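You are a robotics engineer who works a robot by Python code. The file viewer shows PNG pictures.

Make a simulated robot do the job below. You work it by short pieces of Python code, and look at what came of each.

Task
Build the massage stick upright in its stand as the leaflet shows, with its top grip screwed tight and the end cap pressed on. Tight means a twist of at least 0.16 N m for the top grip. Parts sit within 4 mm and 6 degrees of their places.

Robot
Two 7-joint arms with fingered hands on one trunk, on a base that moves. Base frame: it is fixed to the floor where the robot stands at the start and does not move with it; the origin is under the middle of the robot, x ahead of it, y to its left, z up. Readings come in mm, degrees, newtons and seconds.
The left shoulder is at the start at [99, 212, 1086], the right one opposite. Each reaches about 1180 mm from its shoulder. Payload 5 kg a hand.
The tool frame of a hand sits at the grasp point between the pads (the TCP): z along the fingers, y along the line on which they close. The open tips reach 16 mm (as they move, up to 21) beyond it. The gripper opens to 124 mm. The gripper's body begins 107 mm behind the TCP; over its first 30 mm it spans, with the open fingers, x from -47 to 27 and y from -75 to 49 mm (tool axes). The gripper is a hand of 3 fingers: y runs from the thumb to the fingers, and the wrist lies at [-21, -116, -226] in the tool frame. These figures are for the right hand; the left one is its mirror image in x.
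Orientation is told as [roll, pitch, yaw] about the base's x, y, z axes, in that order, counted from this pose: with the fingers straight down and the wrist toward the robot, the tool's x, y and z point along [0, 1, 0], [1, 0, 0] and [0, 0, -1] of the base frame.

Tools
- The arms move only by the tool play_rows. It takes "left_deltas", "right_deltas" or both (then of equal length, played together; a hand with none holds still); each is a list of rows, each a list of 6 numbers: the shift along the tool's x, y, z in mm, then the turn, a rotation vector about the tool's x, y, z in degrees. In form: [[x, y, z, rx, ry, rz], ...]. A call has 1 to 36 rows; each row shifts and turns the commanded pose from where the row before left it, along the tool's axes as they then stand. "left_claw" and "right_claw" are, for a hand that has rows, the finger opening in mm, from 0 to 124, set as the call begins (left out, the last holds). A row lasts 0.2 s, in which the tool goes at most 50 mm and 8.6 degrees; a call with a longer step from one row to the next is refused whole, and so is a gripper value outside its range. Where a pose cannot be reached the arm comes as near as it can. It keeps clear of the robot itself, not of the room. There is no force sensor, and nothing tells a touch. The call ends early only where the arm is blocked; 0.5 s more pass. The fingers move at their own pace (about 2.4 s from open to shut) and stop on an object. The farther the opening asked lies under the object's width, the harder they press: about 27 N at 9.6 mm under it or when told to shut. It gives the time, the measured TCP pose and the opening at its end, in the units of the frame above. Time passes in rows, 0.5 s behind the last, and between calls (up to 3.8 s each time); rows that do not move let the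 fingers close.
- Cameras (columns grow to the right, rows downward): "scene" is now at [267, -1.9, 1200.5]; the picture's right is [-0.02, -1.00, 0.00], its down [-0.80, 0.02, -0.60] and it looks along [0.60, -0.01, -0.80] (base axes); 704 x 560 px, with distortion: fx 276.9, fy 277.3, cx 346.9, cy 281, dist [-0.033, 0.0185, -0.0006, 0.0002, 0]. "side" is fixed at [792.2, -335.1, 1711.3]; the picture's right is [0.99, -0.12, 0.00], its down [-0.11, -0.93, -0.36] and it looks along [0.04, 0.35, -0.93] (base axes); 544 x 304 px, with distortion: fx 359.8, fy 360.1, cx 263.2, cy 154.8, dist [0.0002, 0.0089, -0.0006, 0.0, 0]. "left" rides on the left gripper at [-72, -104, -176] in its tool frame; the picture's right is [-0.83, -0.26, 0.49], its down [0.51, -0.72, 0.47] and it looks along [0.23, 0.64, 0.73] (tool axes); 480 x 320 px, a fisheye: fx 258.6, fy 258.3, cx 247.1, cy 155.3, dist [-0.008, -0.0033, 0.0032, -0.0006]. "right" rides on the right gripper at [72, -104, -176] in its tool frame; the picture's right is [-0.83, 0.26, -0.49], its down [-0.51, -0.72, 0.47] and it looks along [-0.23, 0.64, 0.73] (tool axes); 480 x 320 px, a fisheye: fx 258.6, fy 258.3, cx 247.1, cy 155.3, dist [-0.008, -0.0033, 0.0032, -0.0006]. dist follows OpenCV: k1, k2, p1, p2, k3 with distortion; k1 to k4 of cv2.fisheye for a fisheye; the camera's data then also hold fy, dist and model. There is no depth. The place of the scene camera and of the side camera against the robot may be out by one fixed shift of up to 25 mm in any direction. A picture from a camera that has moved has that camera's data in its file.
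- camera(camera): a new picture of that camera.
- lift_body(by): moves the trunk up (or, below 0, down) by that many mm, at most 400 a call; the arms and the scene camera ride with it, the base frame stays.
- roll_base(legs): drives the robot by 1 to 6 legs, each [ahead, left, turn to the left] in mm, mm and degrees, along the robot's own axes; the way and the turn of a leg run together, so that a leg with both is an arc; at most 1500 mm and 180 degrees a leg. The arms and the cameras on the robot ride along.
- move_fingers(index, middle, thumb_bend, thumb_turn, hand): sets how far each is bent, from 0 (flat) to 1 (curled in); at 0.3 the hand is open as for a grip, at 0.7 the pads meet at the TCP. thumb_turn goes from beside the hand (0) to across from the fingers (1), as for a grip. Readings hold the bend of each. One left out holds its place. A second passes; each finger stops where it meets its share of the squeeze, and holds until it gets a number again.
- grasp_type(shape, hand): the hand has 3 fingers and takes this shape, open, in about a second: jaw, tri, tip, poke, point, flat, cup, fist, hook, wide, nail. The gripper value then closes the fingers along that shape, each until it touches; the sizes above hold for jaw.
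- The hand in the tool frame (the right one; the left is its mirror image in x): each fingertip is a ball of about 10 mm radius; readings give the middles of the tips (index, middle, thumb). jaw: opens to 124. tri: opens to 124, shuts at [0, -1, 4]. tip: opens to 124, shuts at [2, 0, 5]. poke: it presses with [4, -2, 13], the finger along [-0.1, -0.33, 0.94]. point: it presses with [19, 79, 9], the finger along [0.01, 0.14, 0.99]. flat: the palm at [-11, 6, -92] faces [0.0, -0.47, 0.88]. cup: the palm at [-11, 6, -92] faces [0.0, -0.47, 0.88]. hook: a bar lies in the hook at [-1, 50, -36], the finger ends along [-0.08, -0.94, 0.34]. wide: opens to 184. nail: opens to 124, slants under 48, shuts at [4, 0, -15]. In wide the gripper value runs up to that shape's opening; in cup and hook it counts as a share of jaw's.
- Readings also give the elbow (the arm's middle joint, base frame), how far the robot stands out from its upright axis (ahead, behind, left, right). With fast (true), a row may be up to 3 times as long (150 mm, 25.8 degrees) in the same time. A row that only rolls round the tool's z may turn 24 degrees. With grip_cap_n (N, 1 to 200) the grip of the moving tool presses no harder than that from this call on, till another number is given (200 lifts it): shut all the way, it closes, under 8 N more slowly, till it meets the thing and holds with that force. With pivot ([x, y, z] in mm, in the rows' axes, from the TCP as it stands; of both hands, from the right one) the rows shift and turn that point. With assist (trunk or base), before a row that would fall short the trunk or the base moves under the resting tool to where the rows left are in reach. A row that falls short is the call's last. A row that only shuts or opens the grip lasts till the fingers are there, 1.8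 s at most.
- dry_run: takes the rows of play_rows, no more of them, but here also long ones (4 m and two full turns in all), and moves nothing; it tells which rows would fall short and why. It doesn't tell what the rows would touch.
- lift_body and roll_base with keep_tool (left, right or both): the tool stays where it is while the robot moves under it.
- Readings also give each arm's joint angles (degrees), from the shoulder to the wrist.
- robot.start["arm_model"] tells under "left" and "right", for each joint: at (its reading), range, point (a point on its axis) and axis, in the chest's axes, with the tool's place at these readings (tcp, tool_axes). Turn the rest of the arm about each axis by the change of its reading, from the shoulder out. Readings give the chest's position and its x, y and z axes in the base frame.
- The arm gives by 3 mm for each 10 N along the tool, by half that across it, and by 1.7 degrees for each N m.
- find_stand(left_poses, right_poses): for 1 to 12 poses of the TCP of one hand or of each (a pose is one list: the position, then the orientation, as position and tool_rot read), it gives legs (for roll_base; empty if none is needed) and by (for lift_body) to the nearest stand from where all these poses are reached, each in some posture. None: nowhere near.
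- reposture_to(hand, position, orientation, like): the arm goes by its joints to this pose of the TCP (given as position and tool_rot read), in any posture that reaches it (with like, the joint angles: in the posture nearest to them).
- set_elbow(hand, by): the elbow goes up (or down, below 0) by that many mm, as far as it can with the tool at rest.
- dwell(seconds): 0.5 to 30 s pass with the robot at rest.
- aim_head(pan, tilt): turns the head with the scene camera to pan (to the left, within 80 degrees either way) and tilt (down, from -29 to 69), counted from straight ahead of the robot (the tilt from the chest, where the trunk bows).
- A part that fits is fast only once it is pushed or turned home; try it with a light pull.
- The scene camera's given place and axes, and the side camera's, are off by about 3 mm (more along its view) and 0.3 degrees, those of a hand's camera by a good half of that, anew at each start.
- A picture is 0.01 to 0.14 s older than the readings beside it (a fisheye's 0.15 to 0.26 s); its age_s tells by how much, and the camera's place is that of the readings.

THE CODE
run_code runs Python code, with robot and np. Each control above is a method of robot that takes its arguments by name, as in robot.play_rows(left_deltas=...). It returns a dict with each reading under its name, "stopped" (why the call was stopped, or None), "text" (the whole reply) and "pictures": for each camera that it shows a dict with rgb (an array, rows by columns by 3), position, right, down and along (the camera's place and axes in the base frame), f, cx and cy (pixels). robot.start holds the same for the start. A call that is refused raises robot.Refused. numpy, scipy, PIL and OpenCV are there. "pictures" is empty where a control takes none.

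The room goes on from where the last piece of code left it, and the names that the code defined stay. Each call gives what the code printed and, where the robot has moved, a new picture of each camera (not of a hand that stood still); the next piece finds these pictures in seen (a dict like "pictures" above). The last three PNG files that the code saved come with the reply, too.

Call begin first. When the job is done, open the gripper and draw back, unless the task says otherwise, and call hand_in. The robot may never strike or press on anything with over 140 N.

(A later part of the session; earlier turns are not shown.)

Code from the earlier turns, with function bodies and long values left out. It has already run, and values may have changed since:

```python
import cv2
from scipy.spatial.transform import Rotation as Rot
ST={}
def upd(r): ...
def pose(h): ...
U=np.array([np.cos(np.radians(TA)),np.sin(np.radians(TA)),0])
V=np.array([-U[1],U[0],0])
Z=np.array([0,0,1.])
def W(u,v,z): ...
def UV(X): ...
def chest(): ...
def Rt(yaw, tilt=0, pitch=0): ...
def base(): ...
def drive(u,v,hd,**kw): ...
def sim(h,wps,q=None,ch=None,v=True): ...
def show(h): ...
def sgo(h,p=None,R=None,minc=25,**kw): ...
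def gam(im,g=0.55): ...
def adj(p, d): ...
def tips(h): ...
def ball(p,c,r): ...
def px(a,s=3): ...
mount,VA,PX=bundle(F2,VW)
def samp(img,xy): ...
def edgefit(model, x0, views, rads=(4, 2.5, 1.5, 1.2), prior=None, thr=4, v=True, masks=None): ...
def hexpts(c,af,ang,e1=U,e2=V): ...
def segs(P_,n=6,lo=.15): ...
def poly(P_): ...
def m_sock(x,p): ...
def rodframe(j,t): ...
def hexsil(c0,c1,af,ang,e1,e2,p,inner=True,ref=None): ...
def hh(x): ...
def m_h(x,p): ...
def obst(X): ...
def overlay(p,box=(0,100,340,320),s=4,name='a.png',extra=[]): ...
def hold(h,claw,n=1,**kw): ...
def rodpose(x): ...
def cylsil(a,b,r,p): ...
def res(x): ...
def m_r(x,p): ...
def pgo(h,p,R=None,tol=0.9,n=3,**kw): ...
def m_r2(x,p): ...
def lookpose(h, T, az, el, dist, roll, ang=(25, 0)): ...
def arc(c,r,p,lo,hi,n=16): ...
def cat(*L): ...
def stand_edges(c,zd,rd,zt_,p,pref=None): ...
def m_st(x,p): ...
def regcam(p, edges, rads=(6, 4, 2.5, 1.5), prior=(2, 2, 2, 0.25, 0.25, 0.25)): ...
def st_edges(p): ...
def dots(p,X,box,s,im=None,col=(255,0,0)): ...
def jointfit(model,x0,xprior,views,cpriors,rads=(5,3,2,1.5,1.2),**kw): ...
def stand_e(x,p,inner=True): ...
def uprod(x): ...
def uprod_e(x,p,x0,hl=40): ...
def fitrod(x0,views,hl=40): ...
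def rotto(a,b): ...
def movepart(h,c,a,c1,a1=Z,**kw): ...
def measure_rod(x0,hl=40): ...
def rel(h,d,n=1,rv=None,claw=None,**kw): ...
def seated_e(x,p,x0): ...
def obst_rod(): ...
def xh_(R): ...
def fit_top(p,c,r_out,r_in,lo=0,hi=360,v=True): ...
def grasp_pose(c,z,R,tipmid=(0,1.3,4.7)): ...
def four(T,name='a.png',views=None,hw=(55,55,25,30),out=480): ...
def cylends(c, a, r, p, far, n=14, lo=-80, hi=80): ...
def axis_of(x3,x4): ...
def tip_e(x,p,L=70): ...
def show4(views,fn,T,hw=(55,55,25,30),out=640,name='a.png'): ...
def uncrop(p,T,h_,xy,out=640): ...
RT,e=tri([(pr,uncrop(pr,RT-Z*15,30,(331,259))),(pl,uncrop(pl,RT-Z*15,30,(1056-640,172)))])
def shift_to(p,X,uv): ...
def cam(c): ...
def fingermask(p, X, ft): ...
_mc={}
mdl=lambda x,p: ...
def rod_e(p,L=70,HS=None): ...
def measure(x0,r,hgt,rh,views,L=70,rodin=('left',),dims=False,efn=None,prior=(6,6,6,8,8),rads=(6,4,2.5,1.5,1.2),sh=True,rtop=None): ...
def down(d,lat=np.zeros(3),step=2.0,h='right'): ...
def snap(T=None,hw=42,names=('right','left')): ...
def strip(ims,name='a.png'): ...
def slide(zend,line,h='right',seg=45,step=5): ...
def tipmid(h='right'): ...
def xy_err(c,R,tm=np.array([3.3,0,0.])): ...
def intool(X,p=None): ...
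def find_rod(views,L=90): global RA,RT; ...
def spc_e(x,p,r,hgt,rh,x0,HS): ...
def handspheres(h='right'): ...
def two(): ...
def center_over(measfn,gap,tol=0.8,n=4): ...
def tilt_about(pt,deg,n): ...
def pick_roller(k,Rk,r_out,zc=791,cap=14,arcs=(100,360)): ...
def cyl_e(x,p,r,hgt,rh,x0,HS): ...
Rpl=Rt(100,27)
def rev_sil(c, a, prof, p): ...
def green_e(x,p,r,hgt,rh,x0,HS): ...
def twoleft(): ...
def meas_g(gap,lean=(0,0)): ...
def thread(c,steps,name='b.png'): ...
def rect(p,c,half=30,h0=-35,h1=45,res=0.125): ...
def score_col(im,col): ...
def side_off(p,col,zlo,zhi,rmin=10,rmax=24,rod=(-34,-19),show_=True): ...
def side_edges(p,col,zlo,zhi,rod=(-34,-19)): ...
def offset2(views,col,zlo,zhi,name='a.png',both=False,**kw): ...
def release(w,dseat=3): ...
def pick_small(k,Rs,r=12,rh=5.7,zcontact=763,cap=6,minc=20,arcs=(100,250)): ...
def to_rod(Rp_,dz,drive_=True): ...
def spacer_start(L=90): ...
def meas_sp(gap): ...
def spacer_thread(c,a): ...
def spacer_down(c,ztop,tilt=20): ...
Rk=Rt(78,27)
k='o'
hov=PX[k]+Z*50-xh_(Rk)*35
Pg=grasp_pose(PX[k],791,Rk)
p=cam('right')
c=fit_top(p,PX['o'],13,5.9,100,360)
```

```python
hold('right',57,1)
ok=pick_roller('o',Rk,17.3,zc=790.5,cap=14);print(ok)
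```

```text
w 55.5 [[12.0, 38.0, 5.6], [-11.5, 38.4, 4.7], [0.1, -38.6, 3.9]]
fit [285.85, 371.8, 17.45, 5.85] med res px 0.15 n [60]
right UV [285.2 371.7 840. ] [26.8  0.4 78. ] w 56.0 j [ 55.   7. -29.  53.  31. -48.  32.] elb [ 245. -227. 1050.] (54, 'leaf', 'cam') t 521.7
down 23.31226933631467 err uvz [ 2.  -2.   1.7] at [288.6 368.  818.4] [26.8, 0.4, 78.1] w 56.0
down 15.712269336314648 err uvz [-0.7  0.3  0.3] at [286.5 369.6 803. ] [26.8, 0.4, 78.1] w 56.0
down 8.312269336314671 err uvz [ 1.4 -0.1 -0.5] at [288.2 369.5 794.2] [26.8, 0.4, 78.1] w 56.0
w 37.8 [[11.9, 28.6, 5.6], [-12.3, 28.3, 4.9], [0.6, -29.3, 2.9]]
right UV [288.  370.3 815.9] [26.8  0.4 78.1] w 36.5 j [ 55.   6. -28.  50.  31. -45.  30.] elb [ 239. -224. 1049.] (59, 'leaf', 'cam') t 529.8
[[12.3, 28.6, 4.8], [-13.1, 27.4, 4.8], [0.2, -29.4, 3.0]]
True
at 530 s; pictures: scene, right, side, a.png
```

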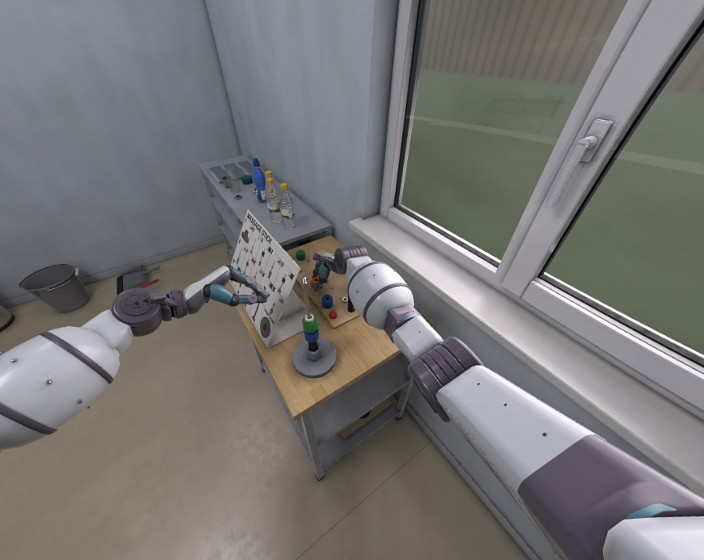

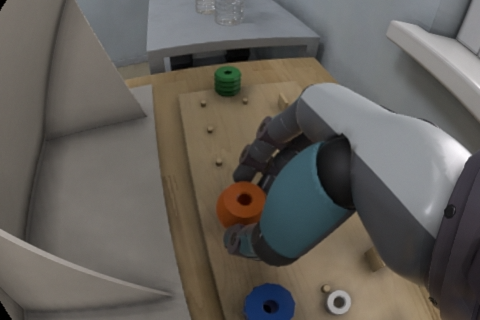

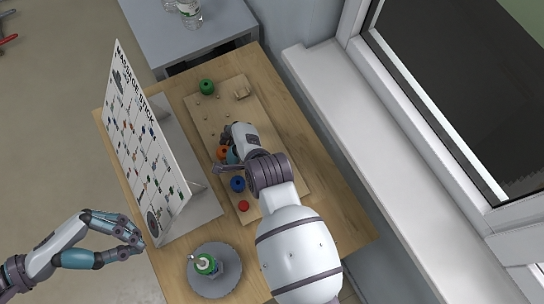

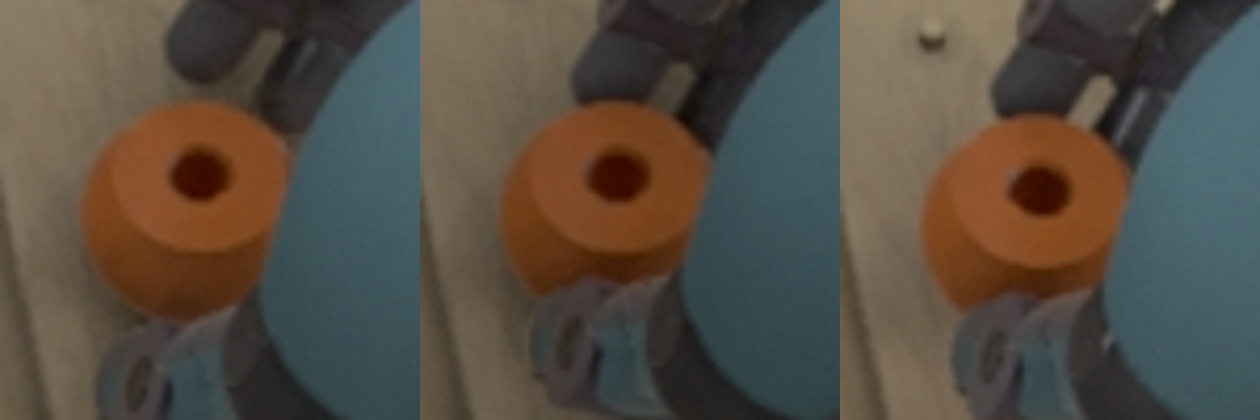

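```python
ims=[snap(hw=50,names=('right',))]
for i in range(2):
    upd(robot.dwell(seconds=2));print(ST['right_width'],ST['right_fingertips']);ims.append(snap(hw=50,names=('right',)))
strip(ims)
```

```text
36.6 [[12.3, 28.6, 4.8], [-13.1, 27.4, 4.8], [0.2, -29.4, 3.0]]
36.6 [[12.3, 28.6, 4.8], [-13.1, 27.4, 4.8], [0.2, -29.4, 3.0]]
at 536 s; pictures: scene, side, a.png
```

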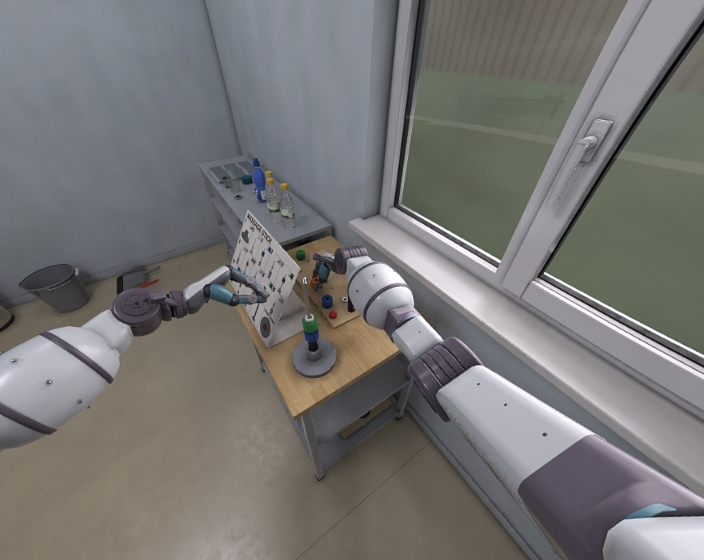

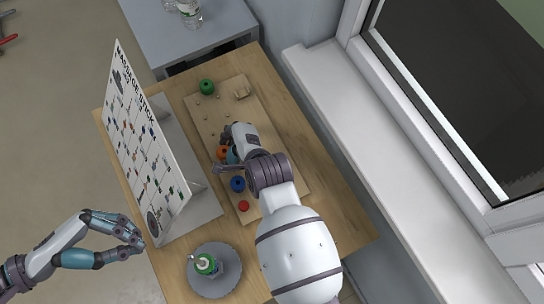

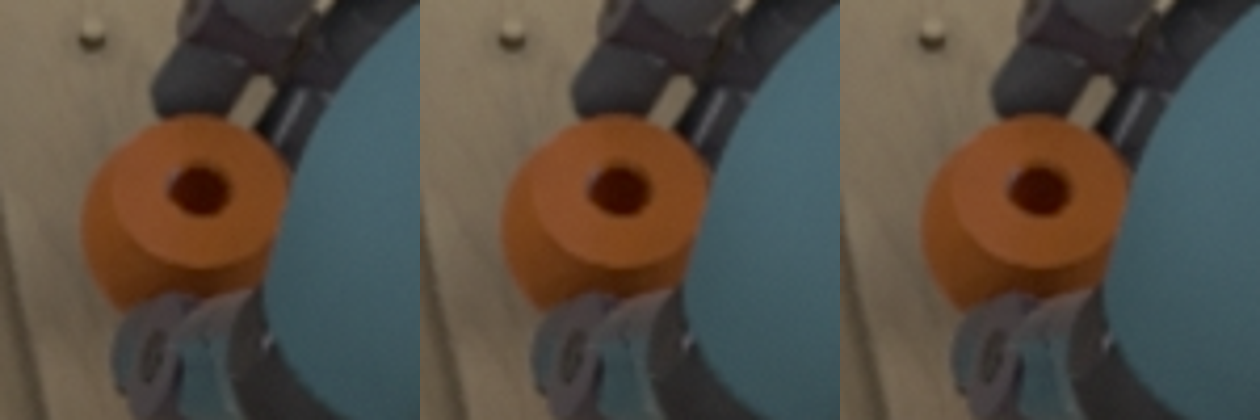

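```python
def inhand(): 
    robot.dwell(seconds=0.5);p=cam('right');return cv2.resize(gam(p['rgb'],.8)[160:260,195:295],(420,420),interpolation=cv2.INTER_CUBIC)
ims=[inhand()]
rel('right',Z*12,3);ims.append(inhand());print(ST['right_fingertips'])
rel('right',-Z*10,3);ims.append(inhand());print(ST['right_fingertips'])
strip(ims)
```

```text
right UV [288.2 369.4 829.2] [26.8  0.4 78. ] w 36.6 j [ 55.   7. -30.  52.  31. -47.  32.] elb [ 246. -225. 1050.] (55, 'leaf', 'cam') t 537.4
[[12.3, 28.6, 4.8], [-13.1, 27.4, 4.8], [0.2, -29.4, 3.0]]
right UV [286.8 368.5 817.7] [26.8  0.4 78.1] w 36.4 j [ 55.   7. -30.  50.  32. -46.  31.] elb [ 243. -224. 1049.] (58, 'leaf', 'cam') t 538.9
[[11.8, 26.8, 4.7], [-12.1, 27.3, 5.2], [-1.3, -30.3, 2.8]]
at 539 s; pictures: scene, side, a.png
```

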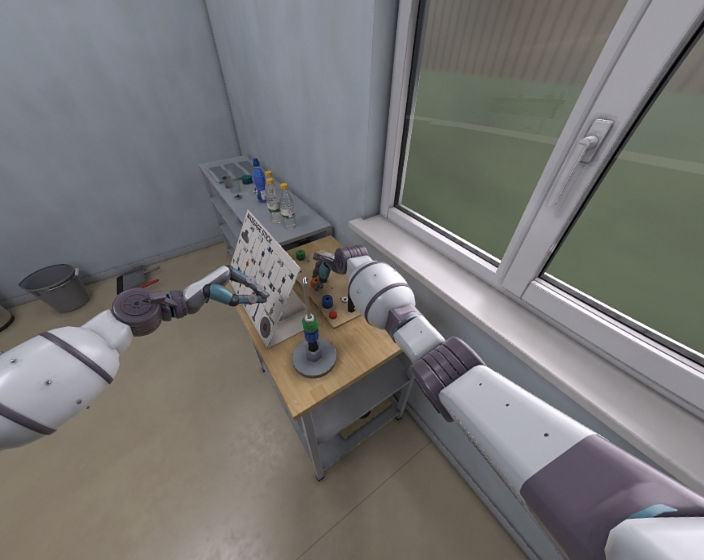

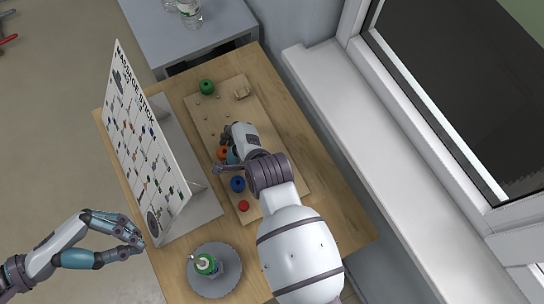

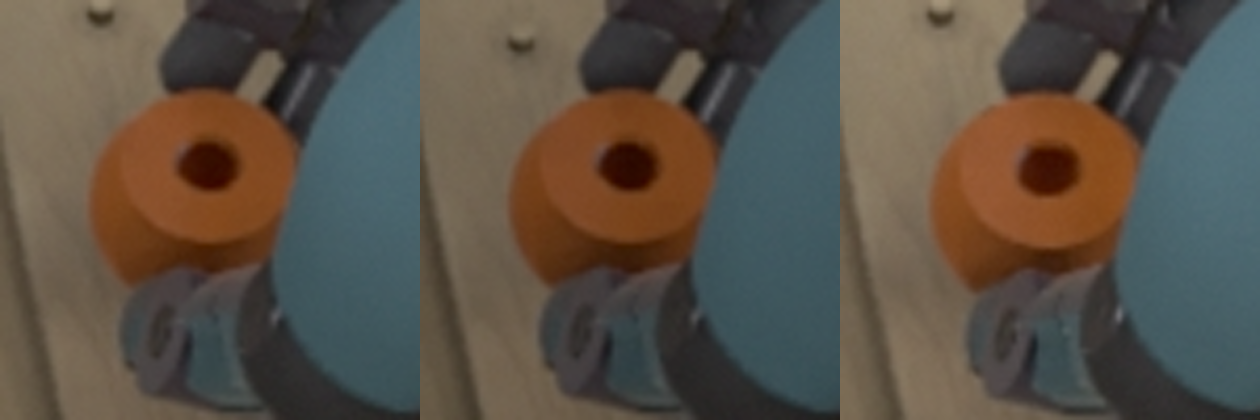

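```python
ims=[inhand()]
sgo('right',W(300,370,900),None,smm=8,minc=15);ims.append(inhand());print(ST['right_fingertips'])
print(Rpl is not None)
to_rod(Rpl,40,drive_=False);ims.append(inhand());print(ST['right_fingertips'])
strip(ims)
```

```text
right UV [301.6 371.  898.6] [26.8  0.4 78. ] w 36.7 j [ 57.   9. -28.  58.  31. -54.  33.] elb [ 262. -226. 1062.] (82, 'leaf', 'cam') t 542.6
[[12.4, 27.3, 5.3], [-12.5, 27.2, 4.7], [0.6, -28.6, 2.9]]
True
right UV [ 345.9  370.2 1031.2] [26.8  0.4 78. ] w 35.9 j [ 63.  12. -26.  63.  35. -65.  34.] elb [ 302. -212. 1115.] (109, 'wall', 'fore') t 545.4
right UV [ 248.  181. 1135.] [27.  -0.2 99.9] w 35.7 j [ 54.  24. -23. 100.  53. -85.  30.] elb [ 359. -318. 1069.] (122, 'wall', 'fore') t 549.2
right UV [ 177.4  115.  1135.4] [26.9 -0.2 99.9] w 35.7 j [ 48.  25. -23. 115.  51. -89.  39.] elb [ 350. -352. 1036.] (114, 'sill', 'upper') t 551.6
[[12.4, 27.3, 5.3], [-13.7, 26.9, 4.7], [-0.2, -27.5, 3.5]]
at 552 s; pictures: scene, right, side, a.png
```

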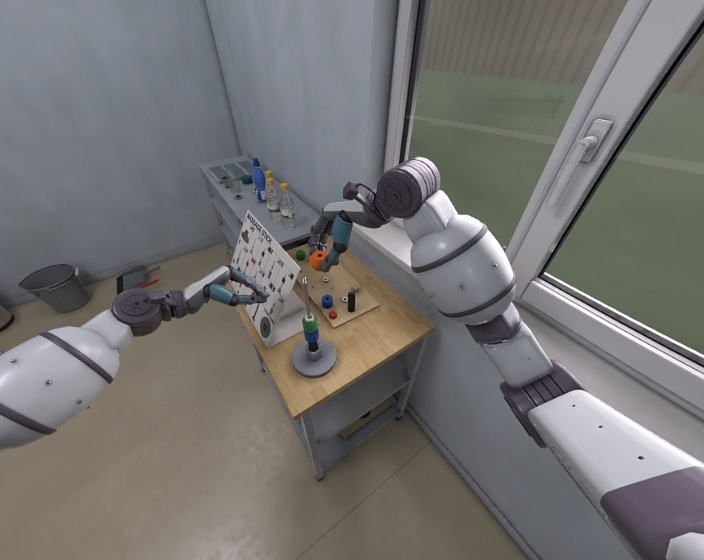

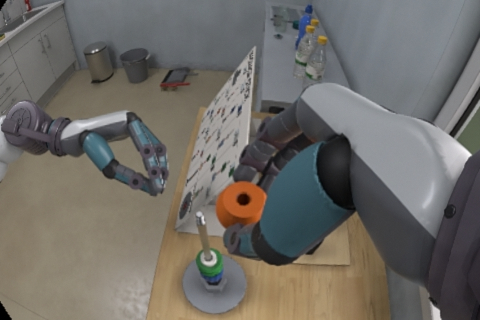

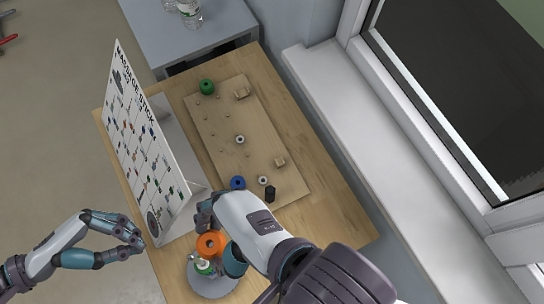

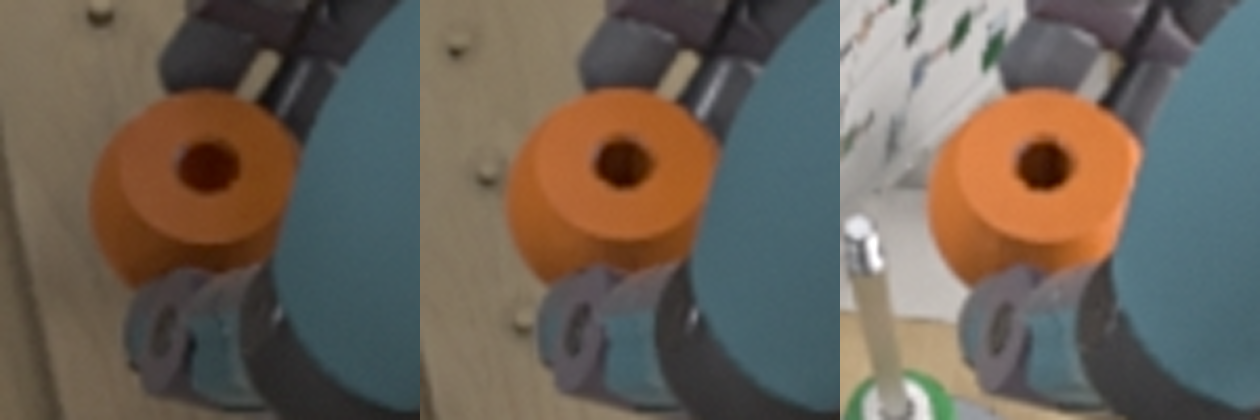

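```python
def orange_e(x,p,r,hgt,rh,x0,HS):
    def one(x):
        c=W(*x[:3]);a=axis_of(x[3],x[4]);t=c+a*hgt;nm=p['name'];hc=UV(p['position'])[2];re=17.3
        pr_=[]
        for f in np.linspace(-.8,.8,7):
            pr_.append((hgt*(f+1)/2, r-(r-re)*f*f, -2*(r-re)*f/(hgt/2)))
        if nm=='right': L_=[cylends(t,a,re,p,True,18,-60,85),cylends(t,a,rh,p,True,16,-170,170),cylends(t,a,re,p,False,12,-70,60),rev_sil(c,a,pr_[1:6],p)]
        elif nm=='side': L_=[cylends(t,a,rh,p,True,16,-170,170),arc(c+a*hgt/2,r,p,0,350,24)]
        elif nm=='scene': L_=[cylends(t,a,re,p,True,14,-50,50),cylends(c,a,re,p,False,14,-50,50),rev_sil(c,a,pr_,p)]
        else:
            L_=[cylends(c,a,re,p,hc<x0[2],14,-60,60),rev_sil(c,a,pr_,p)]
            if abs(hc-x0[2]-hgt)>15: L_.append(cylends(t,a,re,p,hc>x0[2]+hgt,12,-55,55))
        return cat(*L_)
    X,T=one(x);key=(id(p),tuple(x0))
    if key not in _mc: _mc[key]=fingermask(p,one(x0)[0],HS)
    return X[_mc[key]],T[_mc[key]]
vs=two();find_rod(vs,90);print(UV(RT))
vs=vs+[cam('scene'),cam('side')]
P_,R_=pose('right');x0=np.r_[UV(P_+R_@np.array([0,1,4.7]))-[0,0,21],0,0]
xc,c,a=measure(x0,22,34,5.9,vs,dims=True,efn=orange_e);print(xc,intool(c))
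```

```text
fit [131.3, 123.62, 0.18, -0.1] med res px 0.1 n [28, 27]
[ 131.3  123.6 1096.1]
x [174.88, 118.54, 1110.53, -0.65, -1.72, 23.81, 33.69] cams [[0.0, -0.1, 0.1, 0.0, 0.0, -0.0], [0.1, -0.4, -0.4, 0.0, 0.0, -0.0], [0.9, 4.0, -0.1, -0.0, 0.0, 0.0], [0.2, 2.6, 0.0, -0.0, 0.0, -0.0]]
bottom - tip (u,v,z) [43.57, -5.08, 14.47] lean [-0.6 -1.7]
[ 174.9  118.5 1110.5   -0.6   -1.7   23.8   33.7] [-8.4  2.9 23.6]
at 553 s; pictures: scene, side, a.png
```

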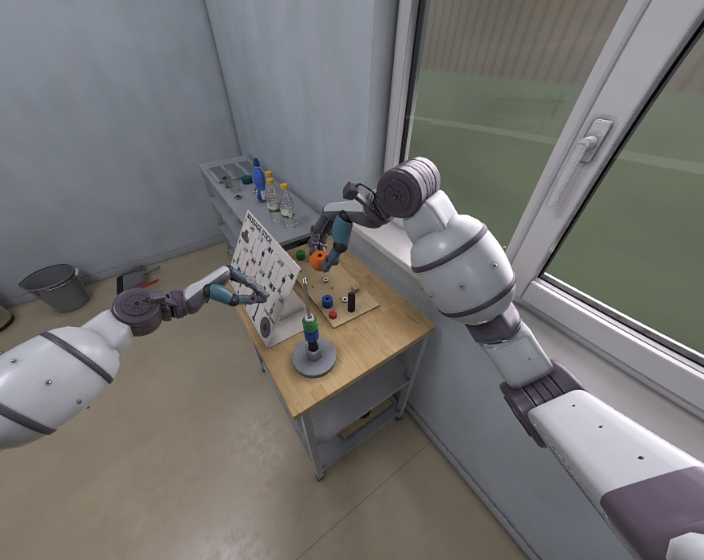

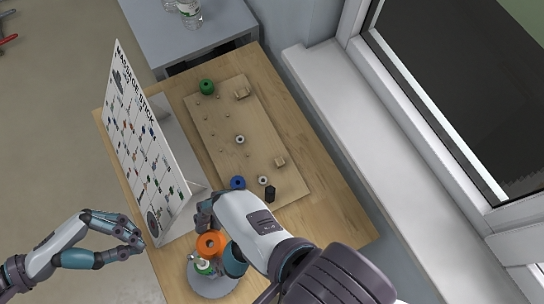

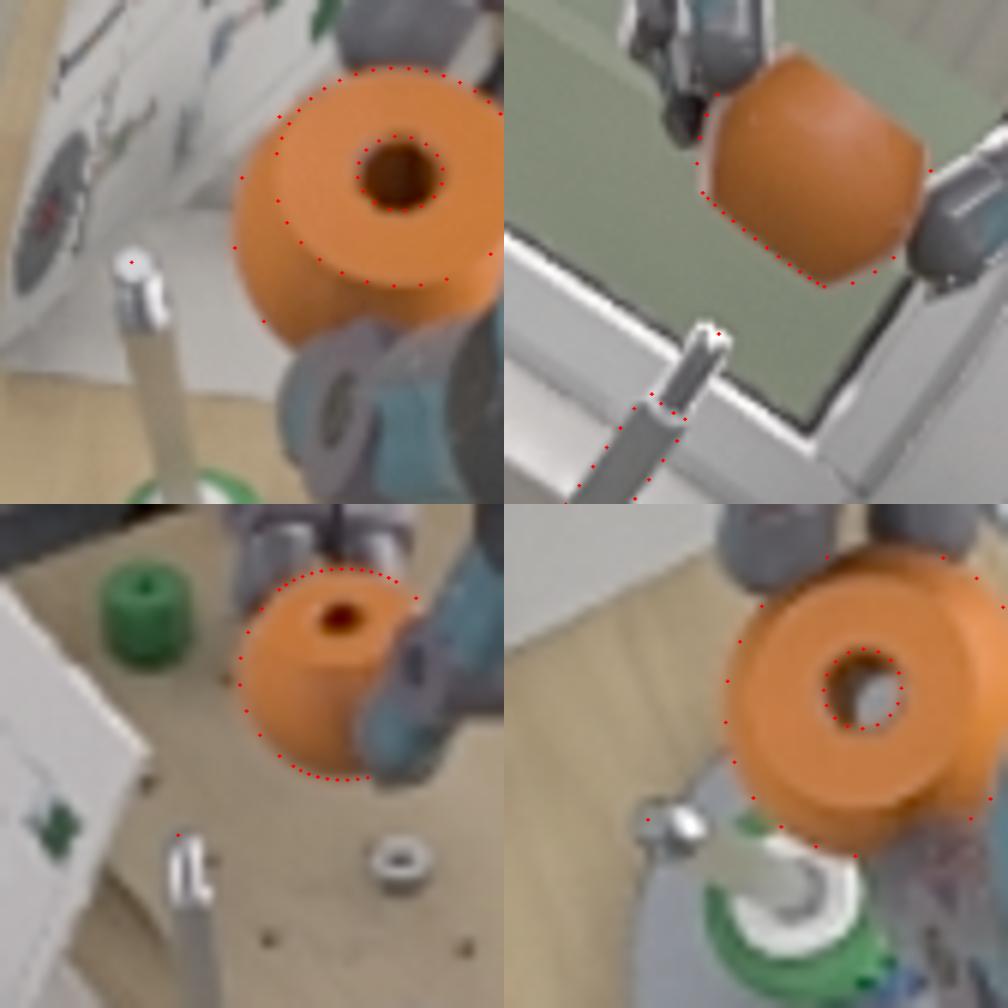

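```python
a1=(a+Z)/np.linalg.norm(a+Z)
movepart('right',c,a,RT+Z*5,a1,smm=6,sdeg=1)
vs=twoleft();d=offset2(vs[1:],'orange',6,13)
```

```text
right UV [ 131.8  120.7 1127.5] [27.5  0.9 99.9] w 35.6 j [ 48.  23. -26. 116.  48. -90.  43.] elb [ 331. -337. 1028.] (127, 'sill', 'upper') t 554.7
A 2.54 B(left edge) -0.76 B(sym) -2.04 r 18.0 -> offset u,v -4.24 -1.79
at 559 s; pictures: scene, right, left, side, a.png
```

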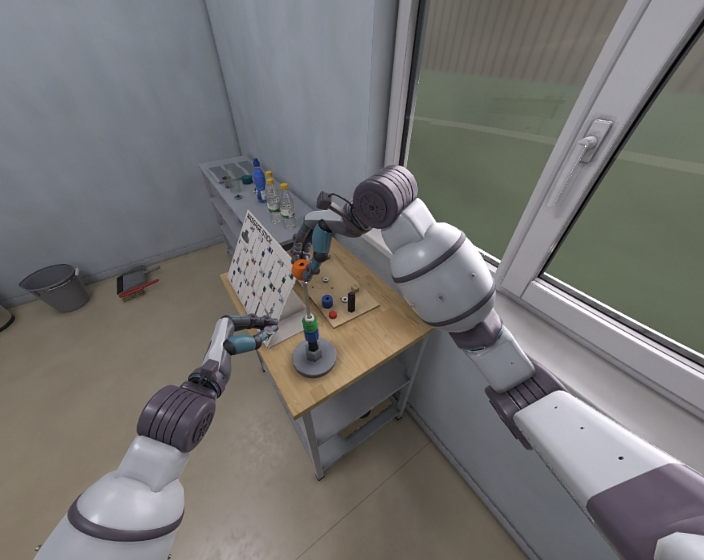

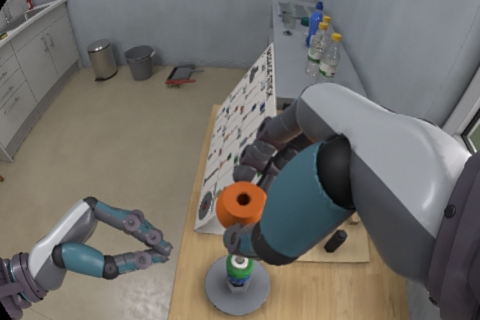

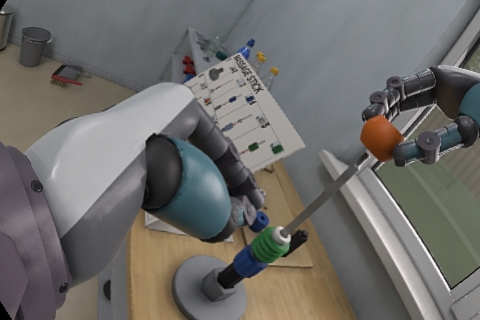

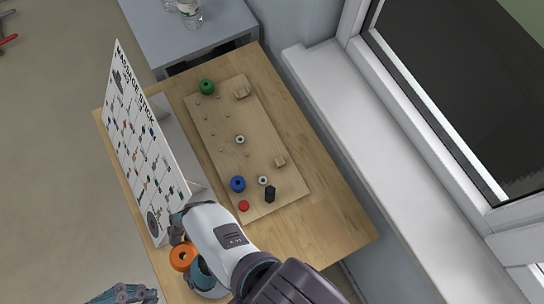

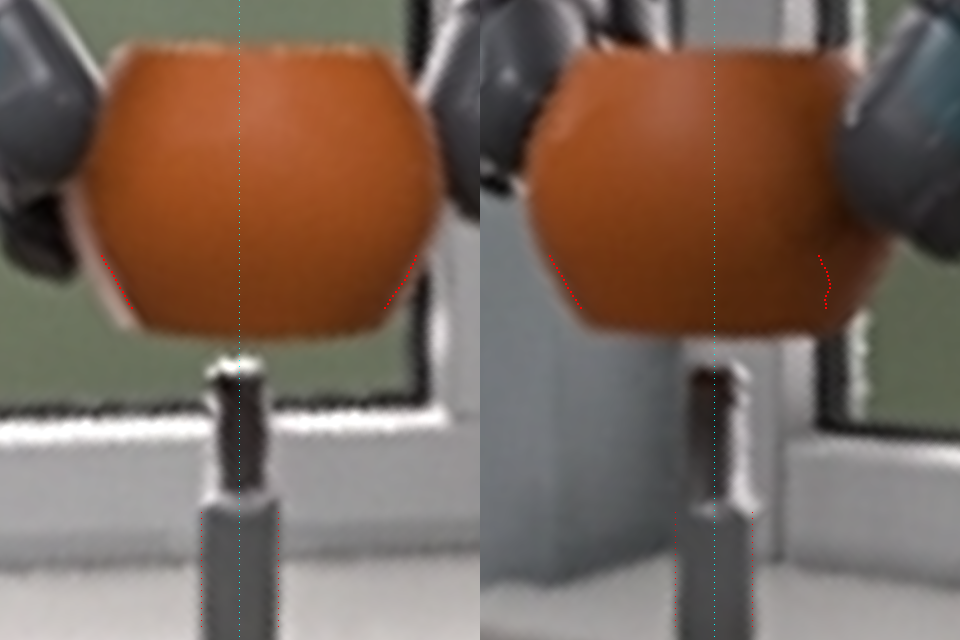

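```python
def solve2(views,a_,b_):
    views=sorted(views,key=lambda p:-UV(p['position'])[1]);sA=rect(views[0],RT)[3];sB=rect(views[1],RT)[3]
    d=np.r_[np.linalg.solve(np.array([sA[:2],sB[:2]]),[a_,b_]),0];print('d uv',d@U,d@V);return d
d=solve2(vs[1:],1.5,0.0)
rel('right',-d,2)
vs=twoleft();d=offset2(vs[1:],'orange',6,13)
```

```text
d uv -1.8587863181269337 -1.1797600123364145
right UV [ 134.1  121.7 1125.5] [27.5  0.9 99.9] w 35.6 j [ 48.  23. -26. 116.  48. -89.  42.] elb [ 328. -335. 1031.] (127, 'sill', 'upper') t 559.8
A -0.10 B(left edge) -1.67 B(sym) -1.14 r 16.9 -> offset u,v -2.31 0.51
at 564 s; pictures: scene, left, side, a.png
```

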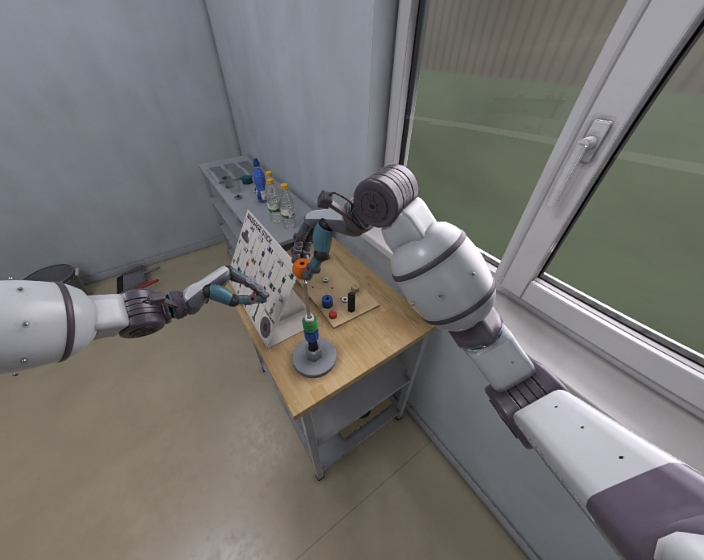

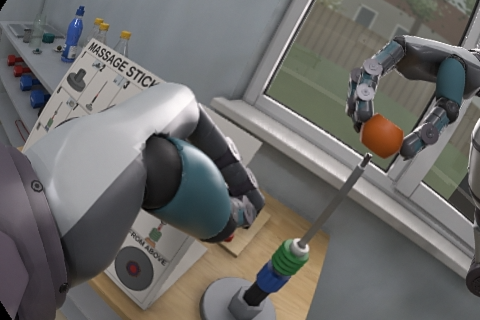

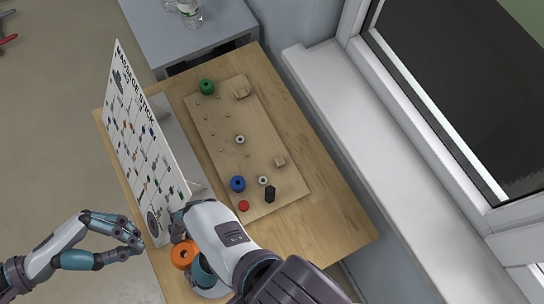

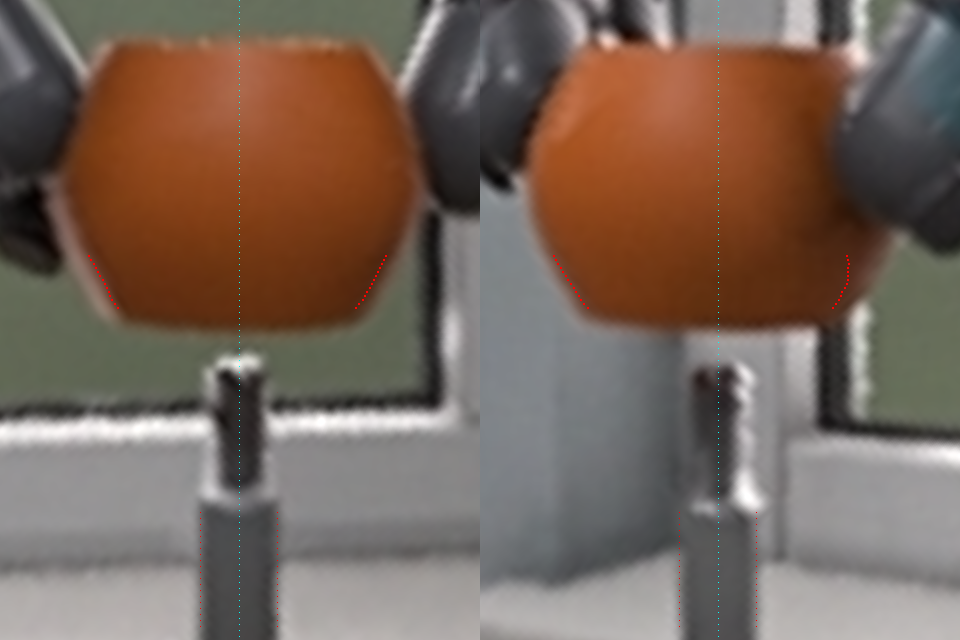

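```python
d=solve2(vs[1:],-0.6,-0.9)
line=thread(RT+d,(11,12,14))
```

```text
d uv -0.5629215080725936 0.7086314628474832
down 11 err uvz [ 1.9 -0.8  1.1] at [ 136.4  120.5 1115.3] [27.5, 0.9, 99.9] w 35.7
down 12 err uvz [0.5 0.3 0.9] at [ 135.9  121.2 1104.2] [27.5, 0.9, 99.9] w 35.7
down 14 err uvz [ 0.4 -0.6 -0.9] at [ 135.6  120.7 1089.3] [27.5, 0.9, 99.9] w 35.7
at 571 s; pictures: scene, right, side, b.png
```

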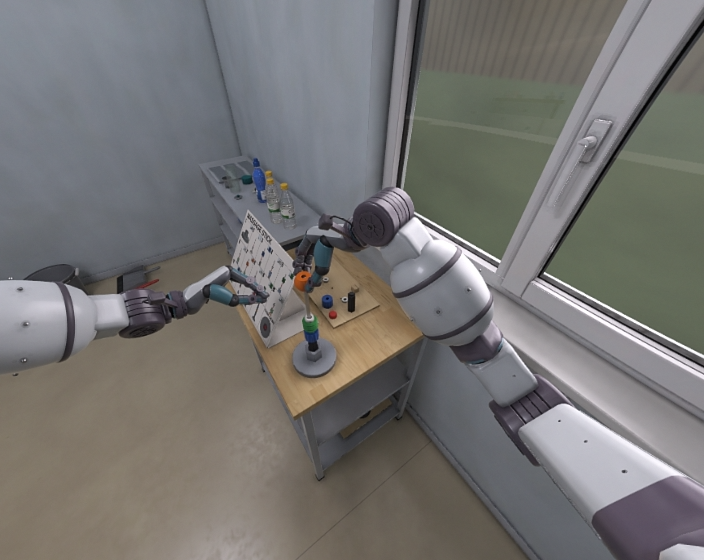

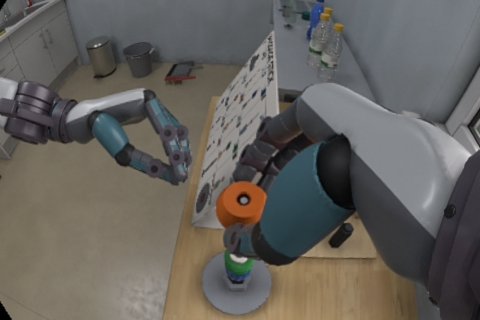

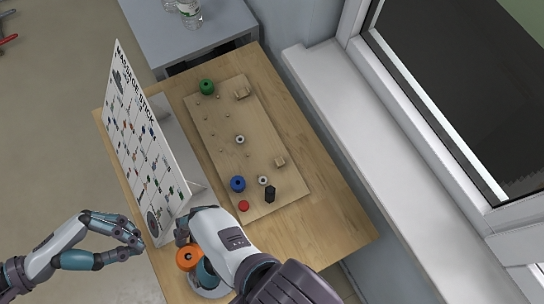

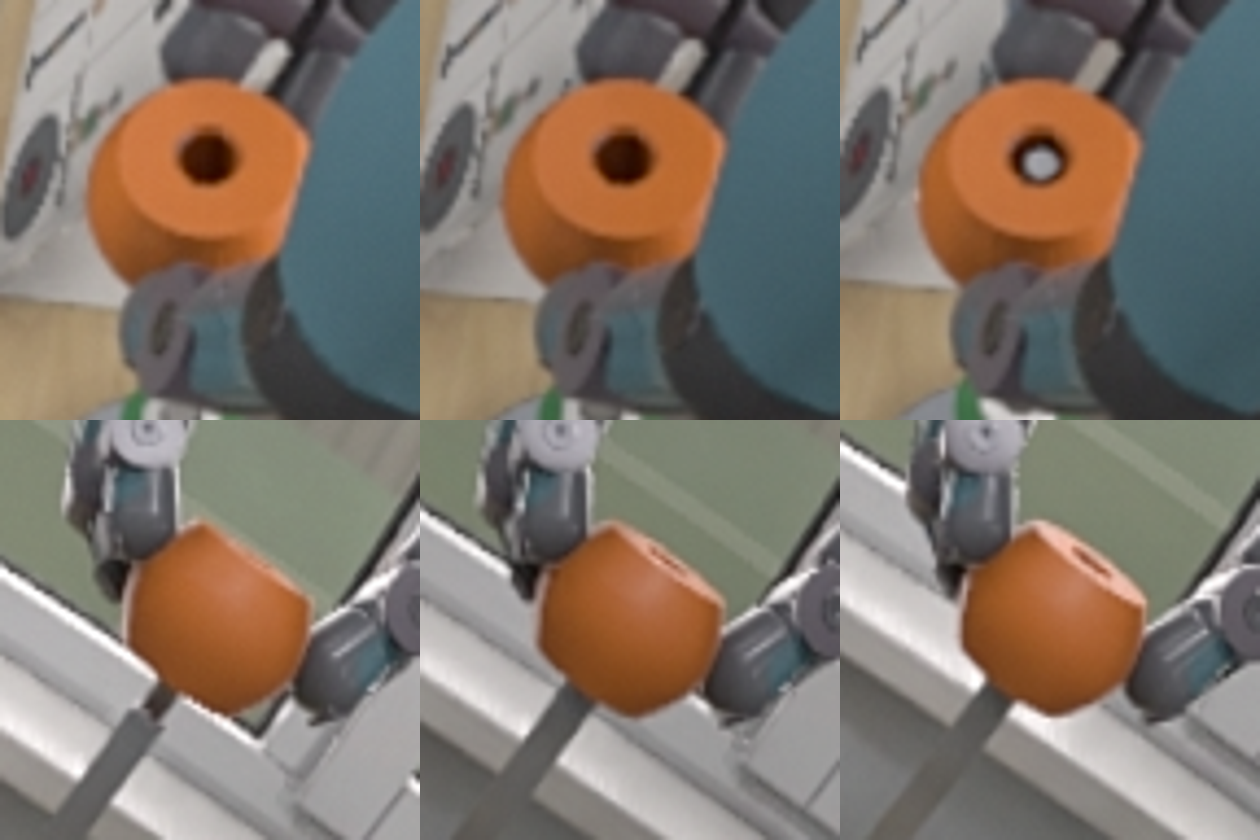

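```python
ims=slide(980.5,line);strip(ims[-3:])
```

```text
down 45 err uvz [-1.1  0.1  0.7] at [ 133.7  121.2 1045. ] [27.5, 0.9, 99.9] w 35.7
down 45 err uvz [-1.2  1.  -0.6] at [133.  122.2 999.4] [27.5, 0.8, 99.8] w 35.7
down 18.899999999999977 err uvz [ 0.4 -2.2  0.8] at [134.4 119.3 981.3] [27.4, 0.7, 99.9] w 35.7
at 578 s; pictures: scene, right, side, a.png
```

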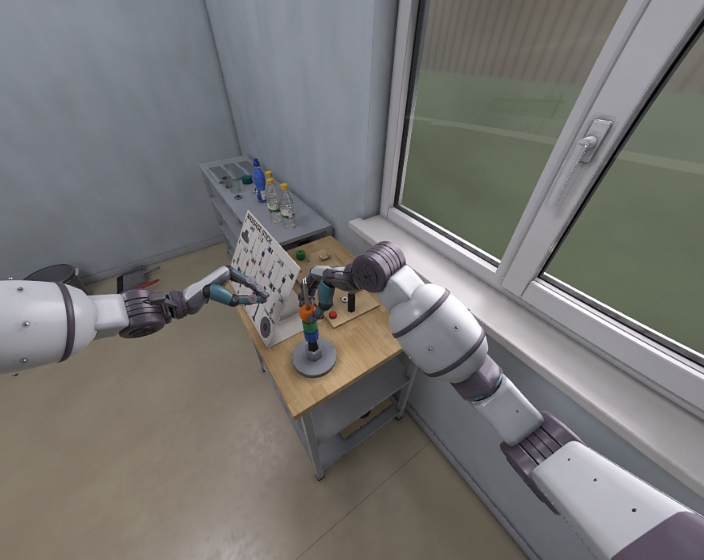

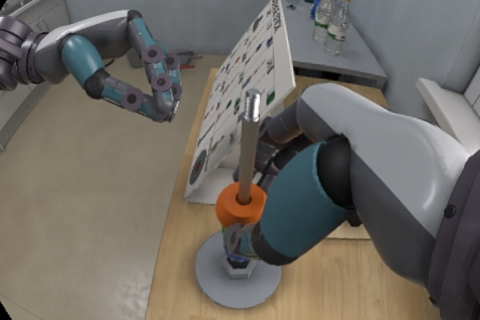

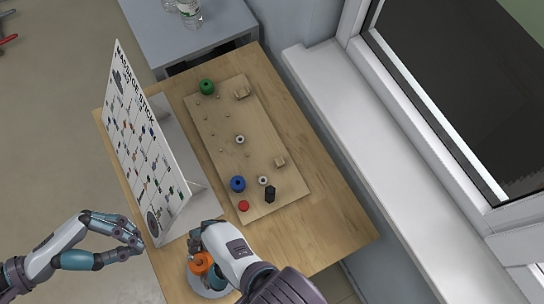

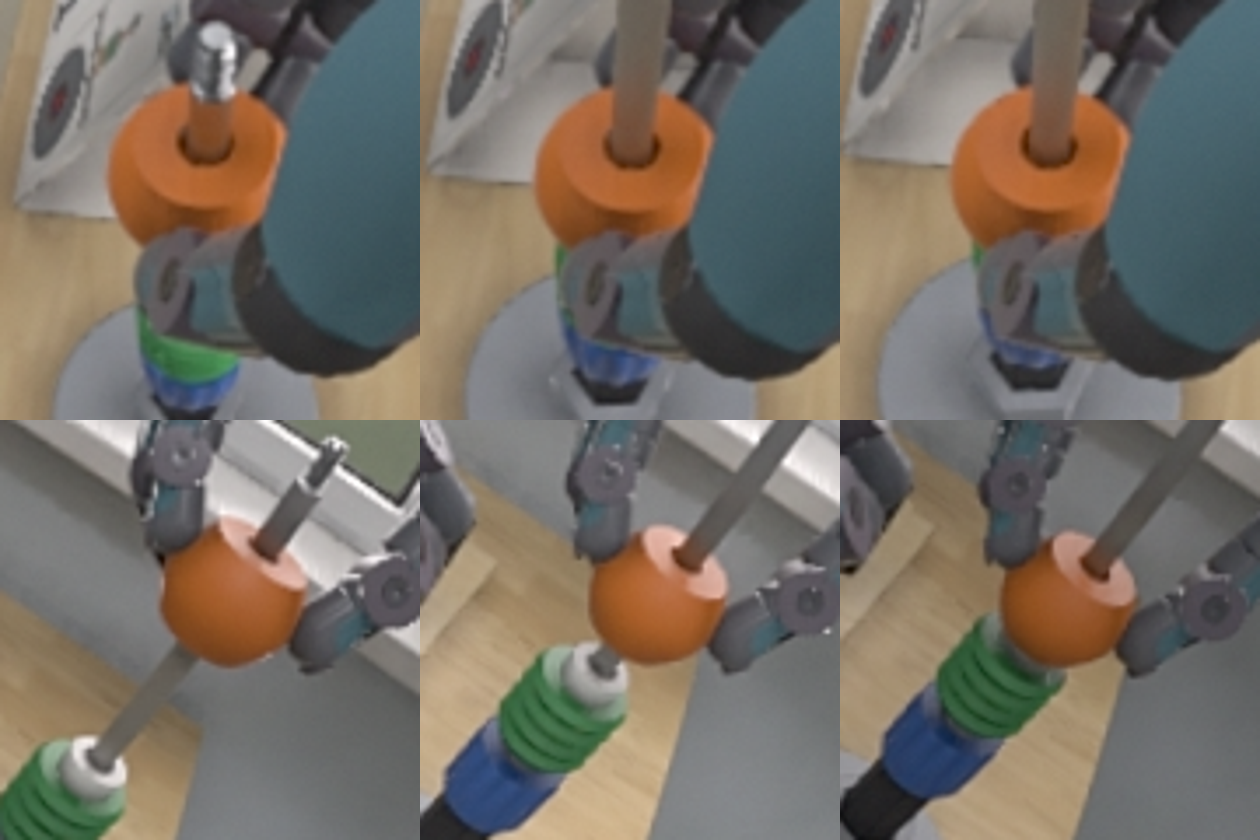

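```python
release(66,3.5)
for yaw in (55,60,65,70):
    Rs=Rt(yaw,0);print(yaw);sim('right',[(PX['s3']+Z*100,Rs),(np.r_[PX['s3'][:2],763],Rs)])
```

```text
down 3.5 err uvz [1.1 1.2 3.4] at [135.5 120.5 981.2] [27.4, 0.7, 99.8] w 36.0
w 63.6 [[11.5, 43.0, 5.1], [-11.9, 42.7, 4.6], [-0.1, -44.1, 3.2]]
right UV [203.1 108.2 999.5] [27.6  0.9 99.7] w 63.6 j [ 37.  29. -25. 110.  50. -76.  31.] elb [ 340. -424. 1001.] (107, 'sill', 'upper') t 582.6
right UV [ 265.5  178.9 1005.6] [19.7 -0.1 88.2] w 63.8 j [ 45.  25. -28. 101.  36. -77.  37.] elb [ 340. -369. 1023.] (93, 'rod', 'cam') t 585.0
55
sim ok False worst (-16, 'rod', 'fore') margin 12 [ 67.2  -3.7 -43.   24.   -0.6 -55.2  64.5] [ 183.6 -132.3 1131.9]
60
sim ok False worst (-31, 'rod', 'fore') margin 2 [ 74.3  -9.7 -45.    4.    4.6 -42.2  58.8] [ 146.7  -93.8 1188.2]
65
sim ok False worst (-28, 'rod', 'fore') margin 2 [ 74.3  -9.1 -47.3   4.    9.8 -39.3  52.5] [ 150.2  -95.2 1186.8]
70
sim ok False worst (3, 'rod', 'fore') margin 16 [ 68.3  -0.9 -52.4  24.   14.2 -46.4  50.3] [ 202.6 -137.4 1135.1]
at 585 s; pictures: scene, right, side, c.png
```

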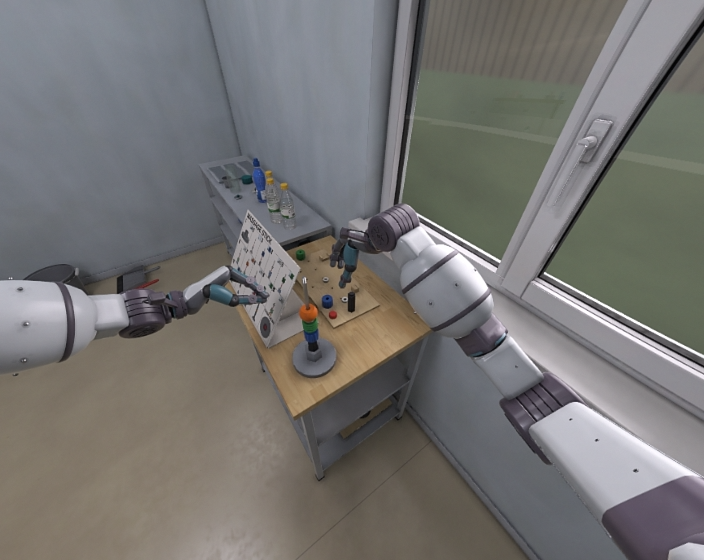

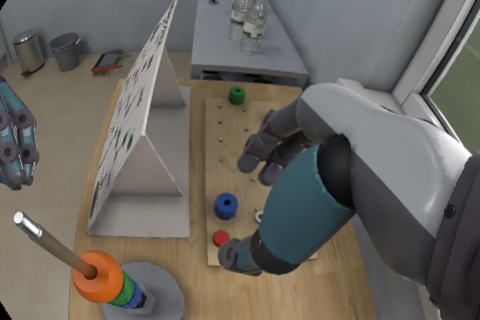

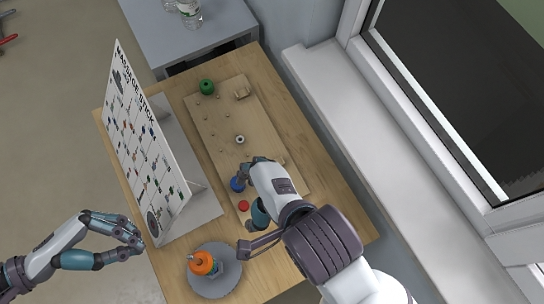

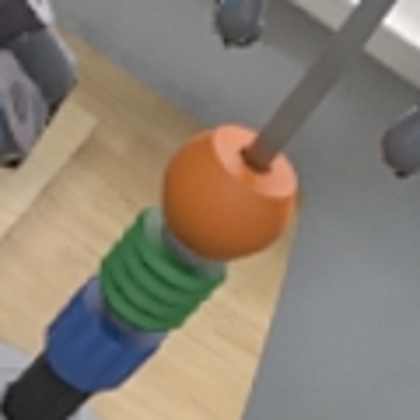

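```python
def chest_moved(u,v,hd,dz=0):
    cp,cR=chest();b=base();Rz=Rot.from_euler('z',hd-b[2],degrees=True).as_matrix()
    return W(u,v,0)+Rz@(cp-np.r_[b[:2],0])+Z*dz,Rz@cR
sgo('right',W(330,200,1020),Rt(85,0),smm=12,sdeg=2.5)
for st in [(-80,-280,86),(-95,-320,85),(-85,-300,85)]:
    ch=chest_moved(*st)
    for yaw in (60,66):
        Rs=Rt(yaw,0);print(st,yaw);sim('right',[(PX['s3']+Z*100,Rs),(np.r_[PX['s3'][:2],763],Rs)],ch=ch)
```

```text
right UV [ 330.2  201.3 1020.9] [ 0.2 -0.1 85.2] w 63.8 j [ 54.  25. -36.  95.  25. -86.  34.] elb [ 358. -314. 1072.] (95, 'rod', 'cam') t 587.0
(-80, -280, 86) 60
sim ok True worst (28, 'leaf', 'cam') margin 28 [ 44.9  12.9 -42.6  73.2  -1.3 -75.3  64. ] [ 318.4 -125.3  996. ]
(-80, -280, 86) 66
sim ok True worst (29, 'leaf', 'cam') margin 29 [ 44.6  14.3 -42.7  74.2   1.3 -72.   58.6] [ 326.9 -133.   996.1]
(-95, -320, 85) 60
sim ok True worst (28, 'leaf', 'cam') margin 29 [ 49.9   8.8 -43.   62.9  -0.7 -70.9  62.5] [ 290.6 -126.8 1018.8]
(-95, -320, 85) 66
sim ok True worst (29, 'leaf', 'cam') margin 30 [ 49.5  10.2 -43.1  64.2   2.  -67.8  56.9] [ 299.1 -134.5 1017.6]
(-85, -300, 85) 60
sim ok True worst (28, 'leaf', 'cam') margin 29 [ 47.5  10.4 -43.2  68.   -1.2 -73.2  63.3] [ 305.  -126.4 1006.8]
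(-85, -300, 85) 66
sim ok True worst (29, 'leaf', 'cam') margin 30 [ 47.2  11.7 -43.3  69.1   1.5 -70.   57.8] [ 313.5 -134.1 1006.2]
at 587 s; pictures: scene, right, side
```

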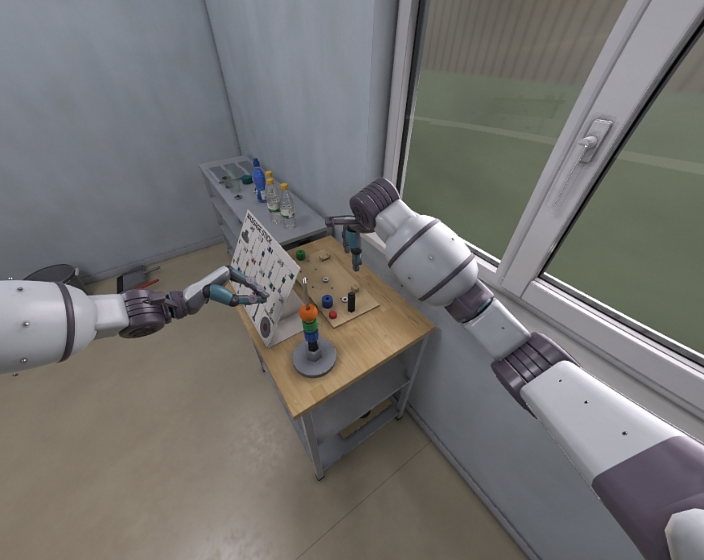

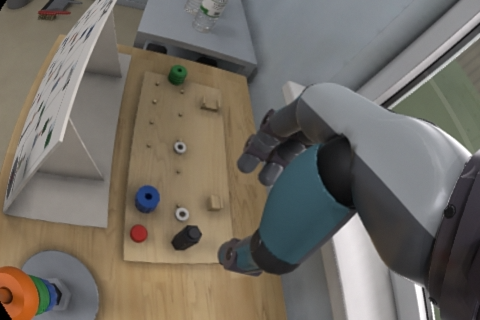

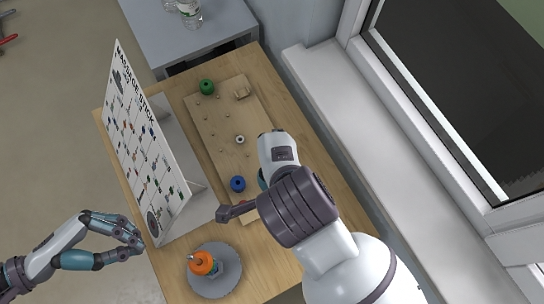

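```python
sgo('right',W(290,230,1010),Rt(80,0),smm=12,sdeg=2.5)
upd(robot.grasp_type(shape='nail',hand='right'));hold('right',33,2,grip_cap_n=6)
drive(-95,-320,85,keep_tool='left');show('right');show('left')
```

```text
right UV [ 289.4  230.2 1011.1] [-0.2  0.2 80.2] w 63.8 j [ 56.  20. -38.  92.  19. -88.  40.] elb [ 328. -280. 1066.] (75, 'rod', 'cam') t 588.4
w 32.6 [[3.5, 25.9, -14.8], [-12.8, -3.6, -56.3], [3.3, -27.4, -17.0]]
base [ -97.  -317.6] 84.8 t 595.8
right UV [ 345.4  358.3 1009.5] [-0.1  0.1 79.4] w 32.7 j [ 56.  20. -38.  92.  18. -89.  41.] elb [ 380. -152. 1066.] (105, 'wall', 'upper') t 595.8
left UV [  41.1  193.5 1018.7] [-61.2 -12.   70.8] w 0.3 j [  84.   69. -111.  119.   54.   13.   73.] elb [-580.  157. 1300.] (162, 'rod', 'hand') t 595.8
at 596 s; pictures: scene, right, side
```

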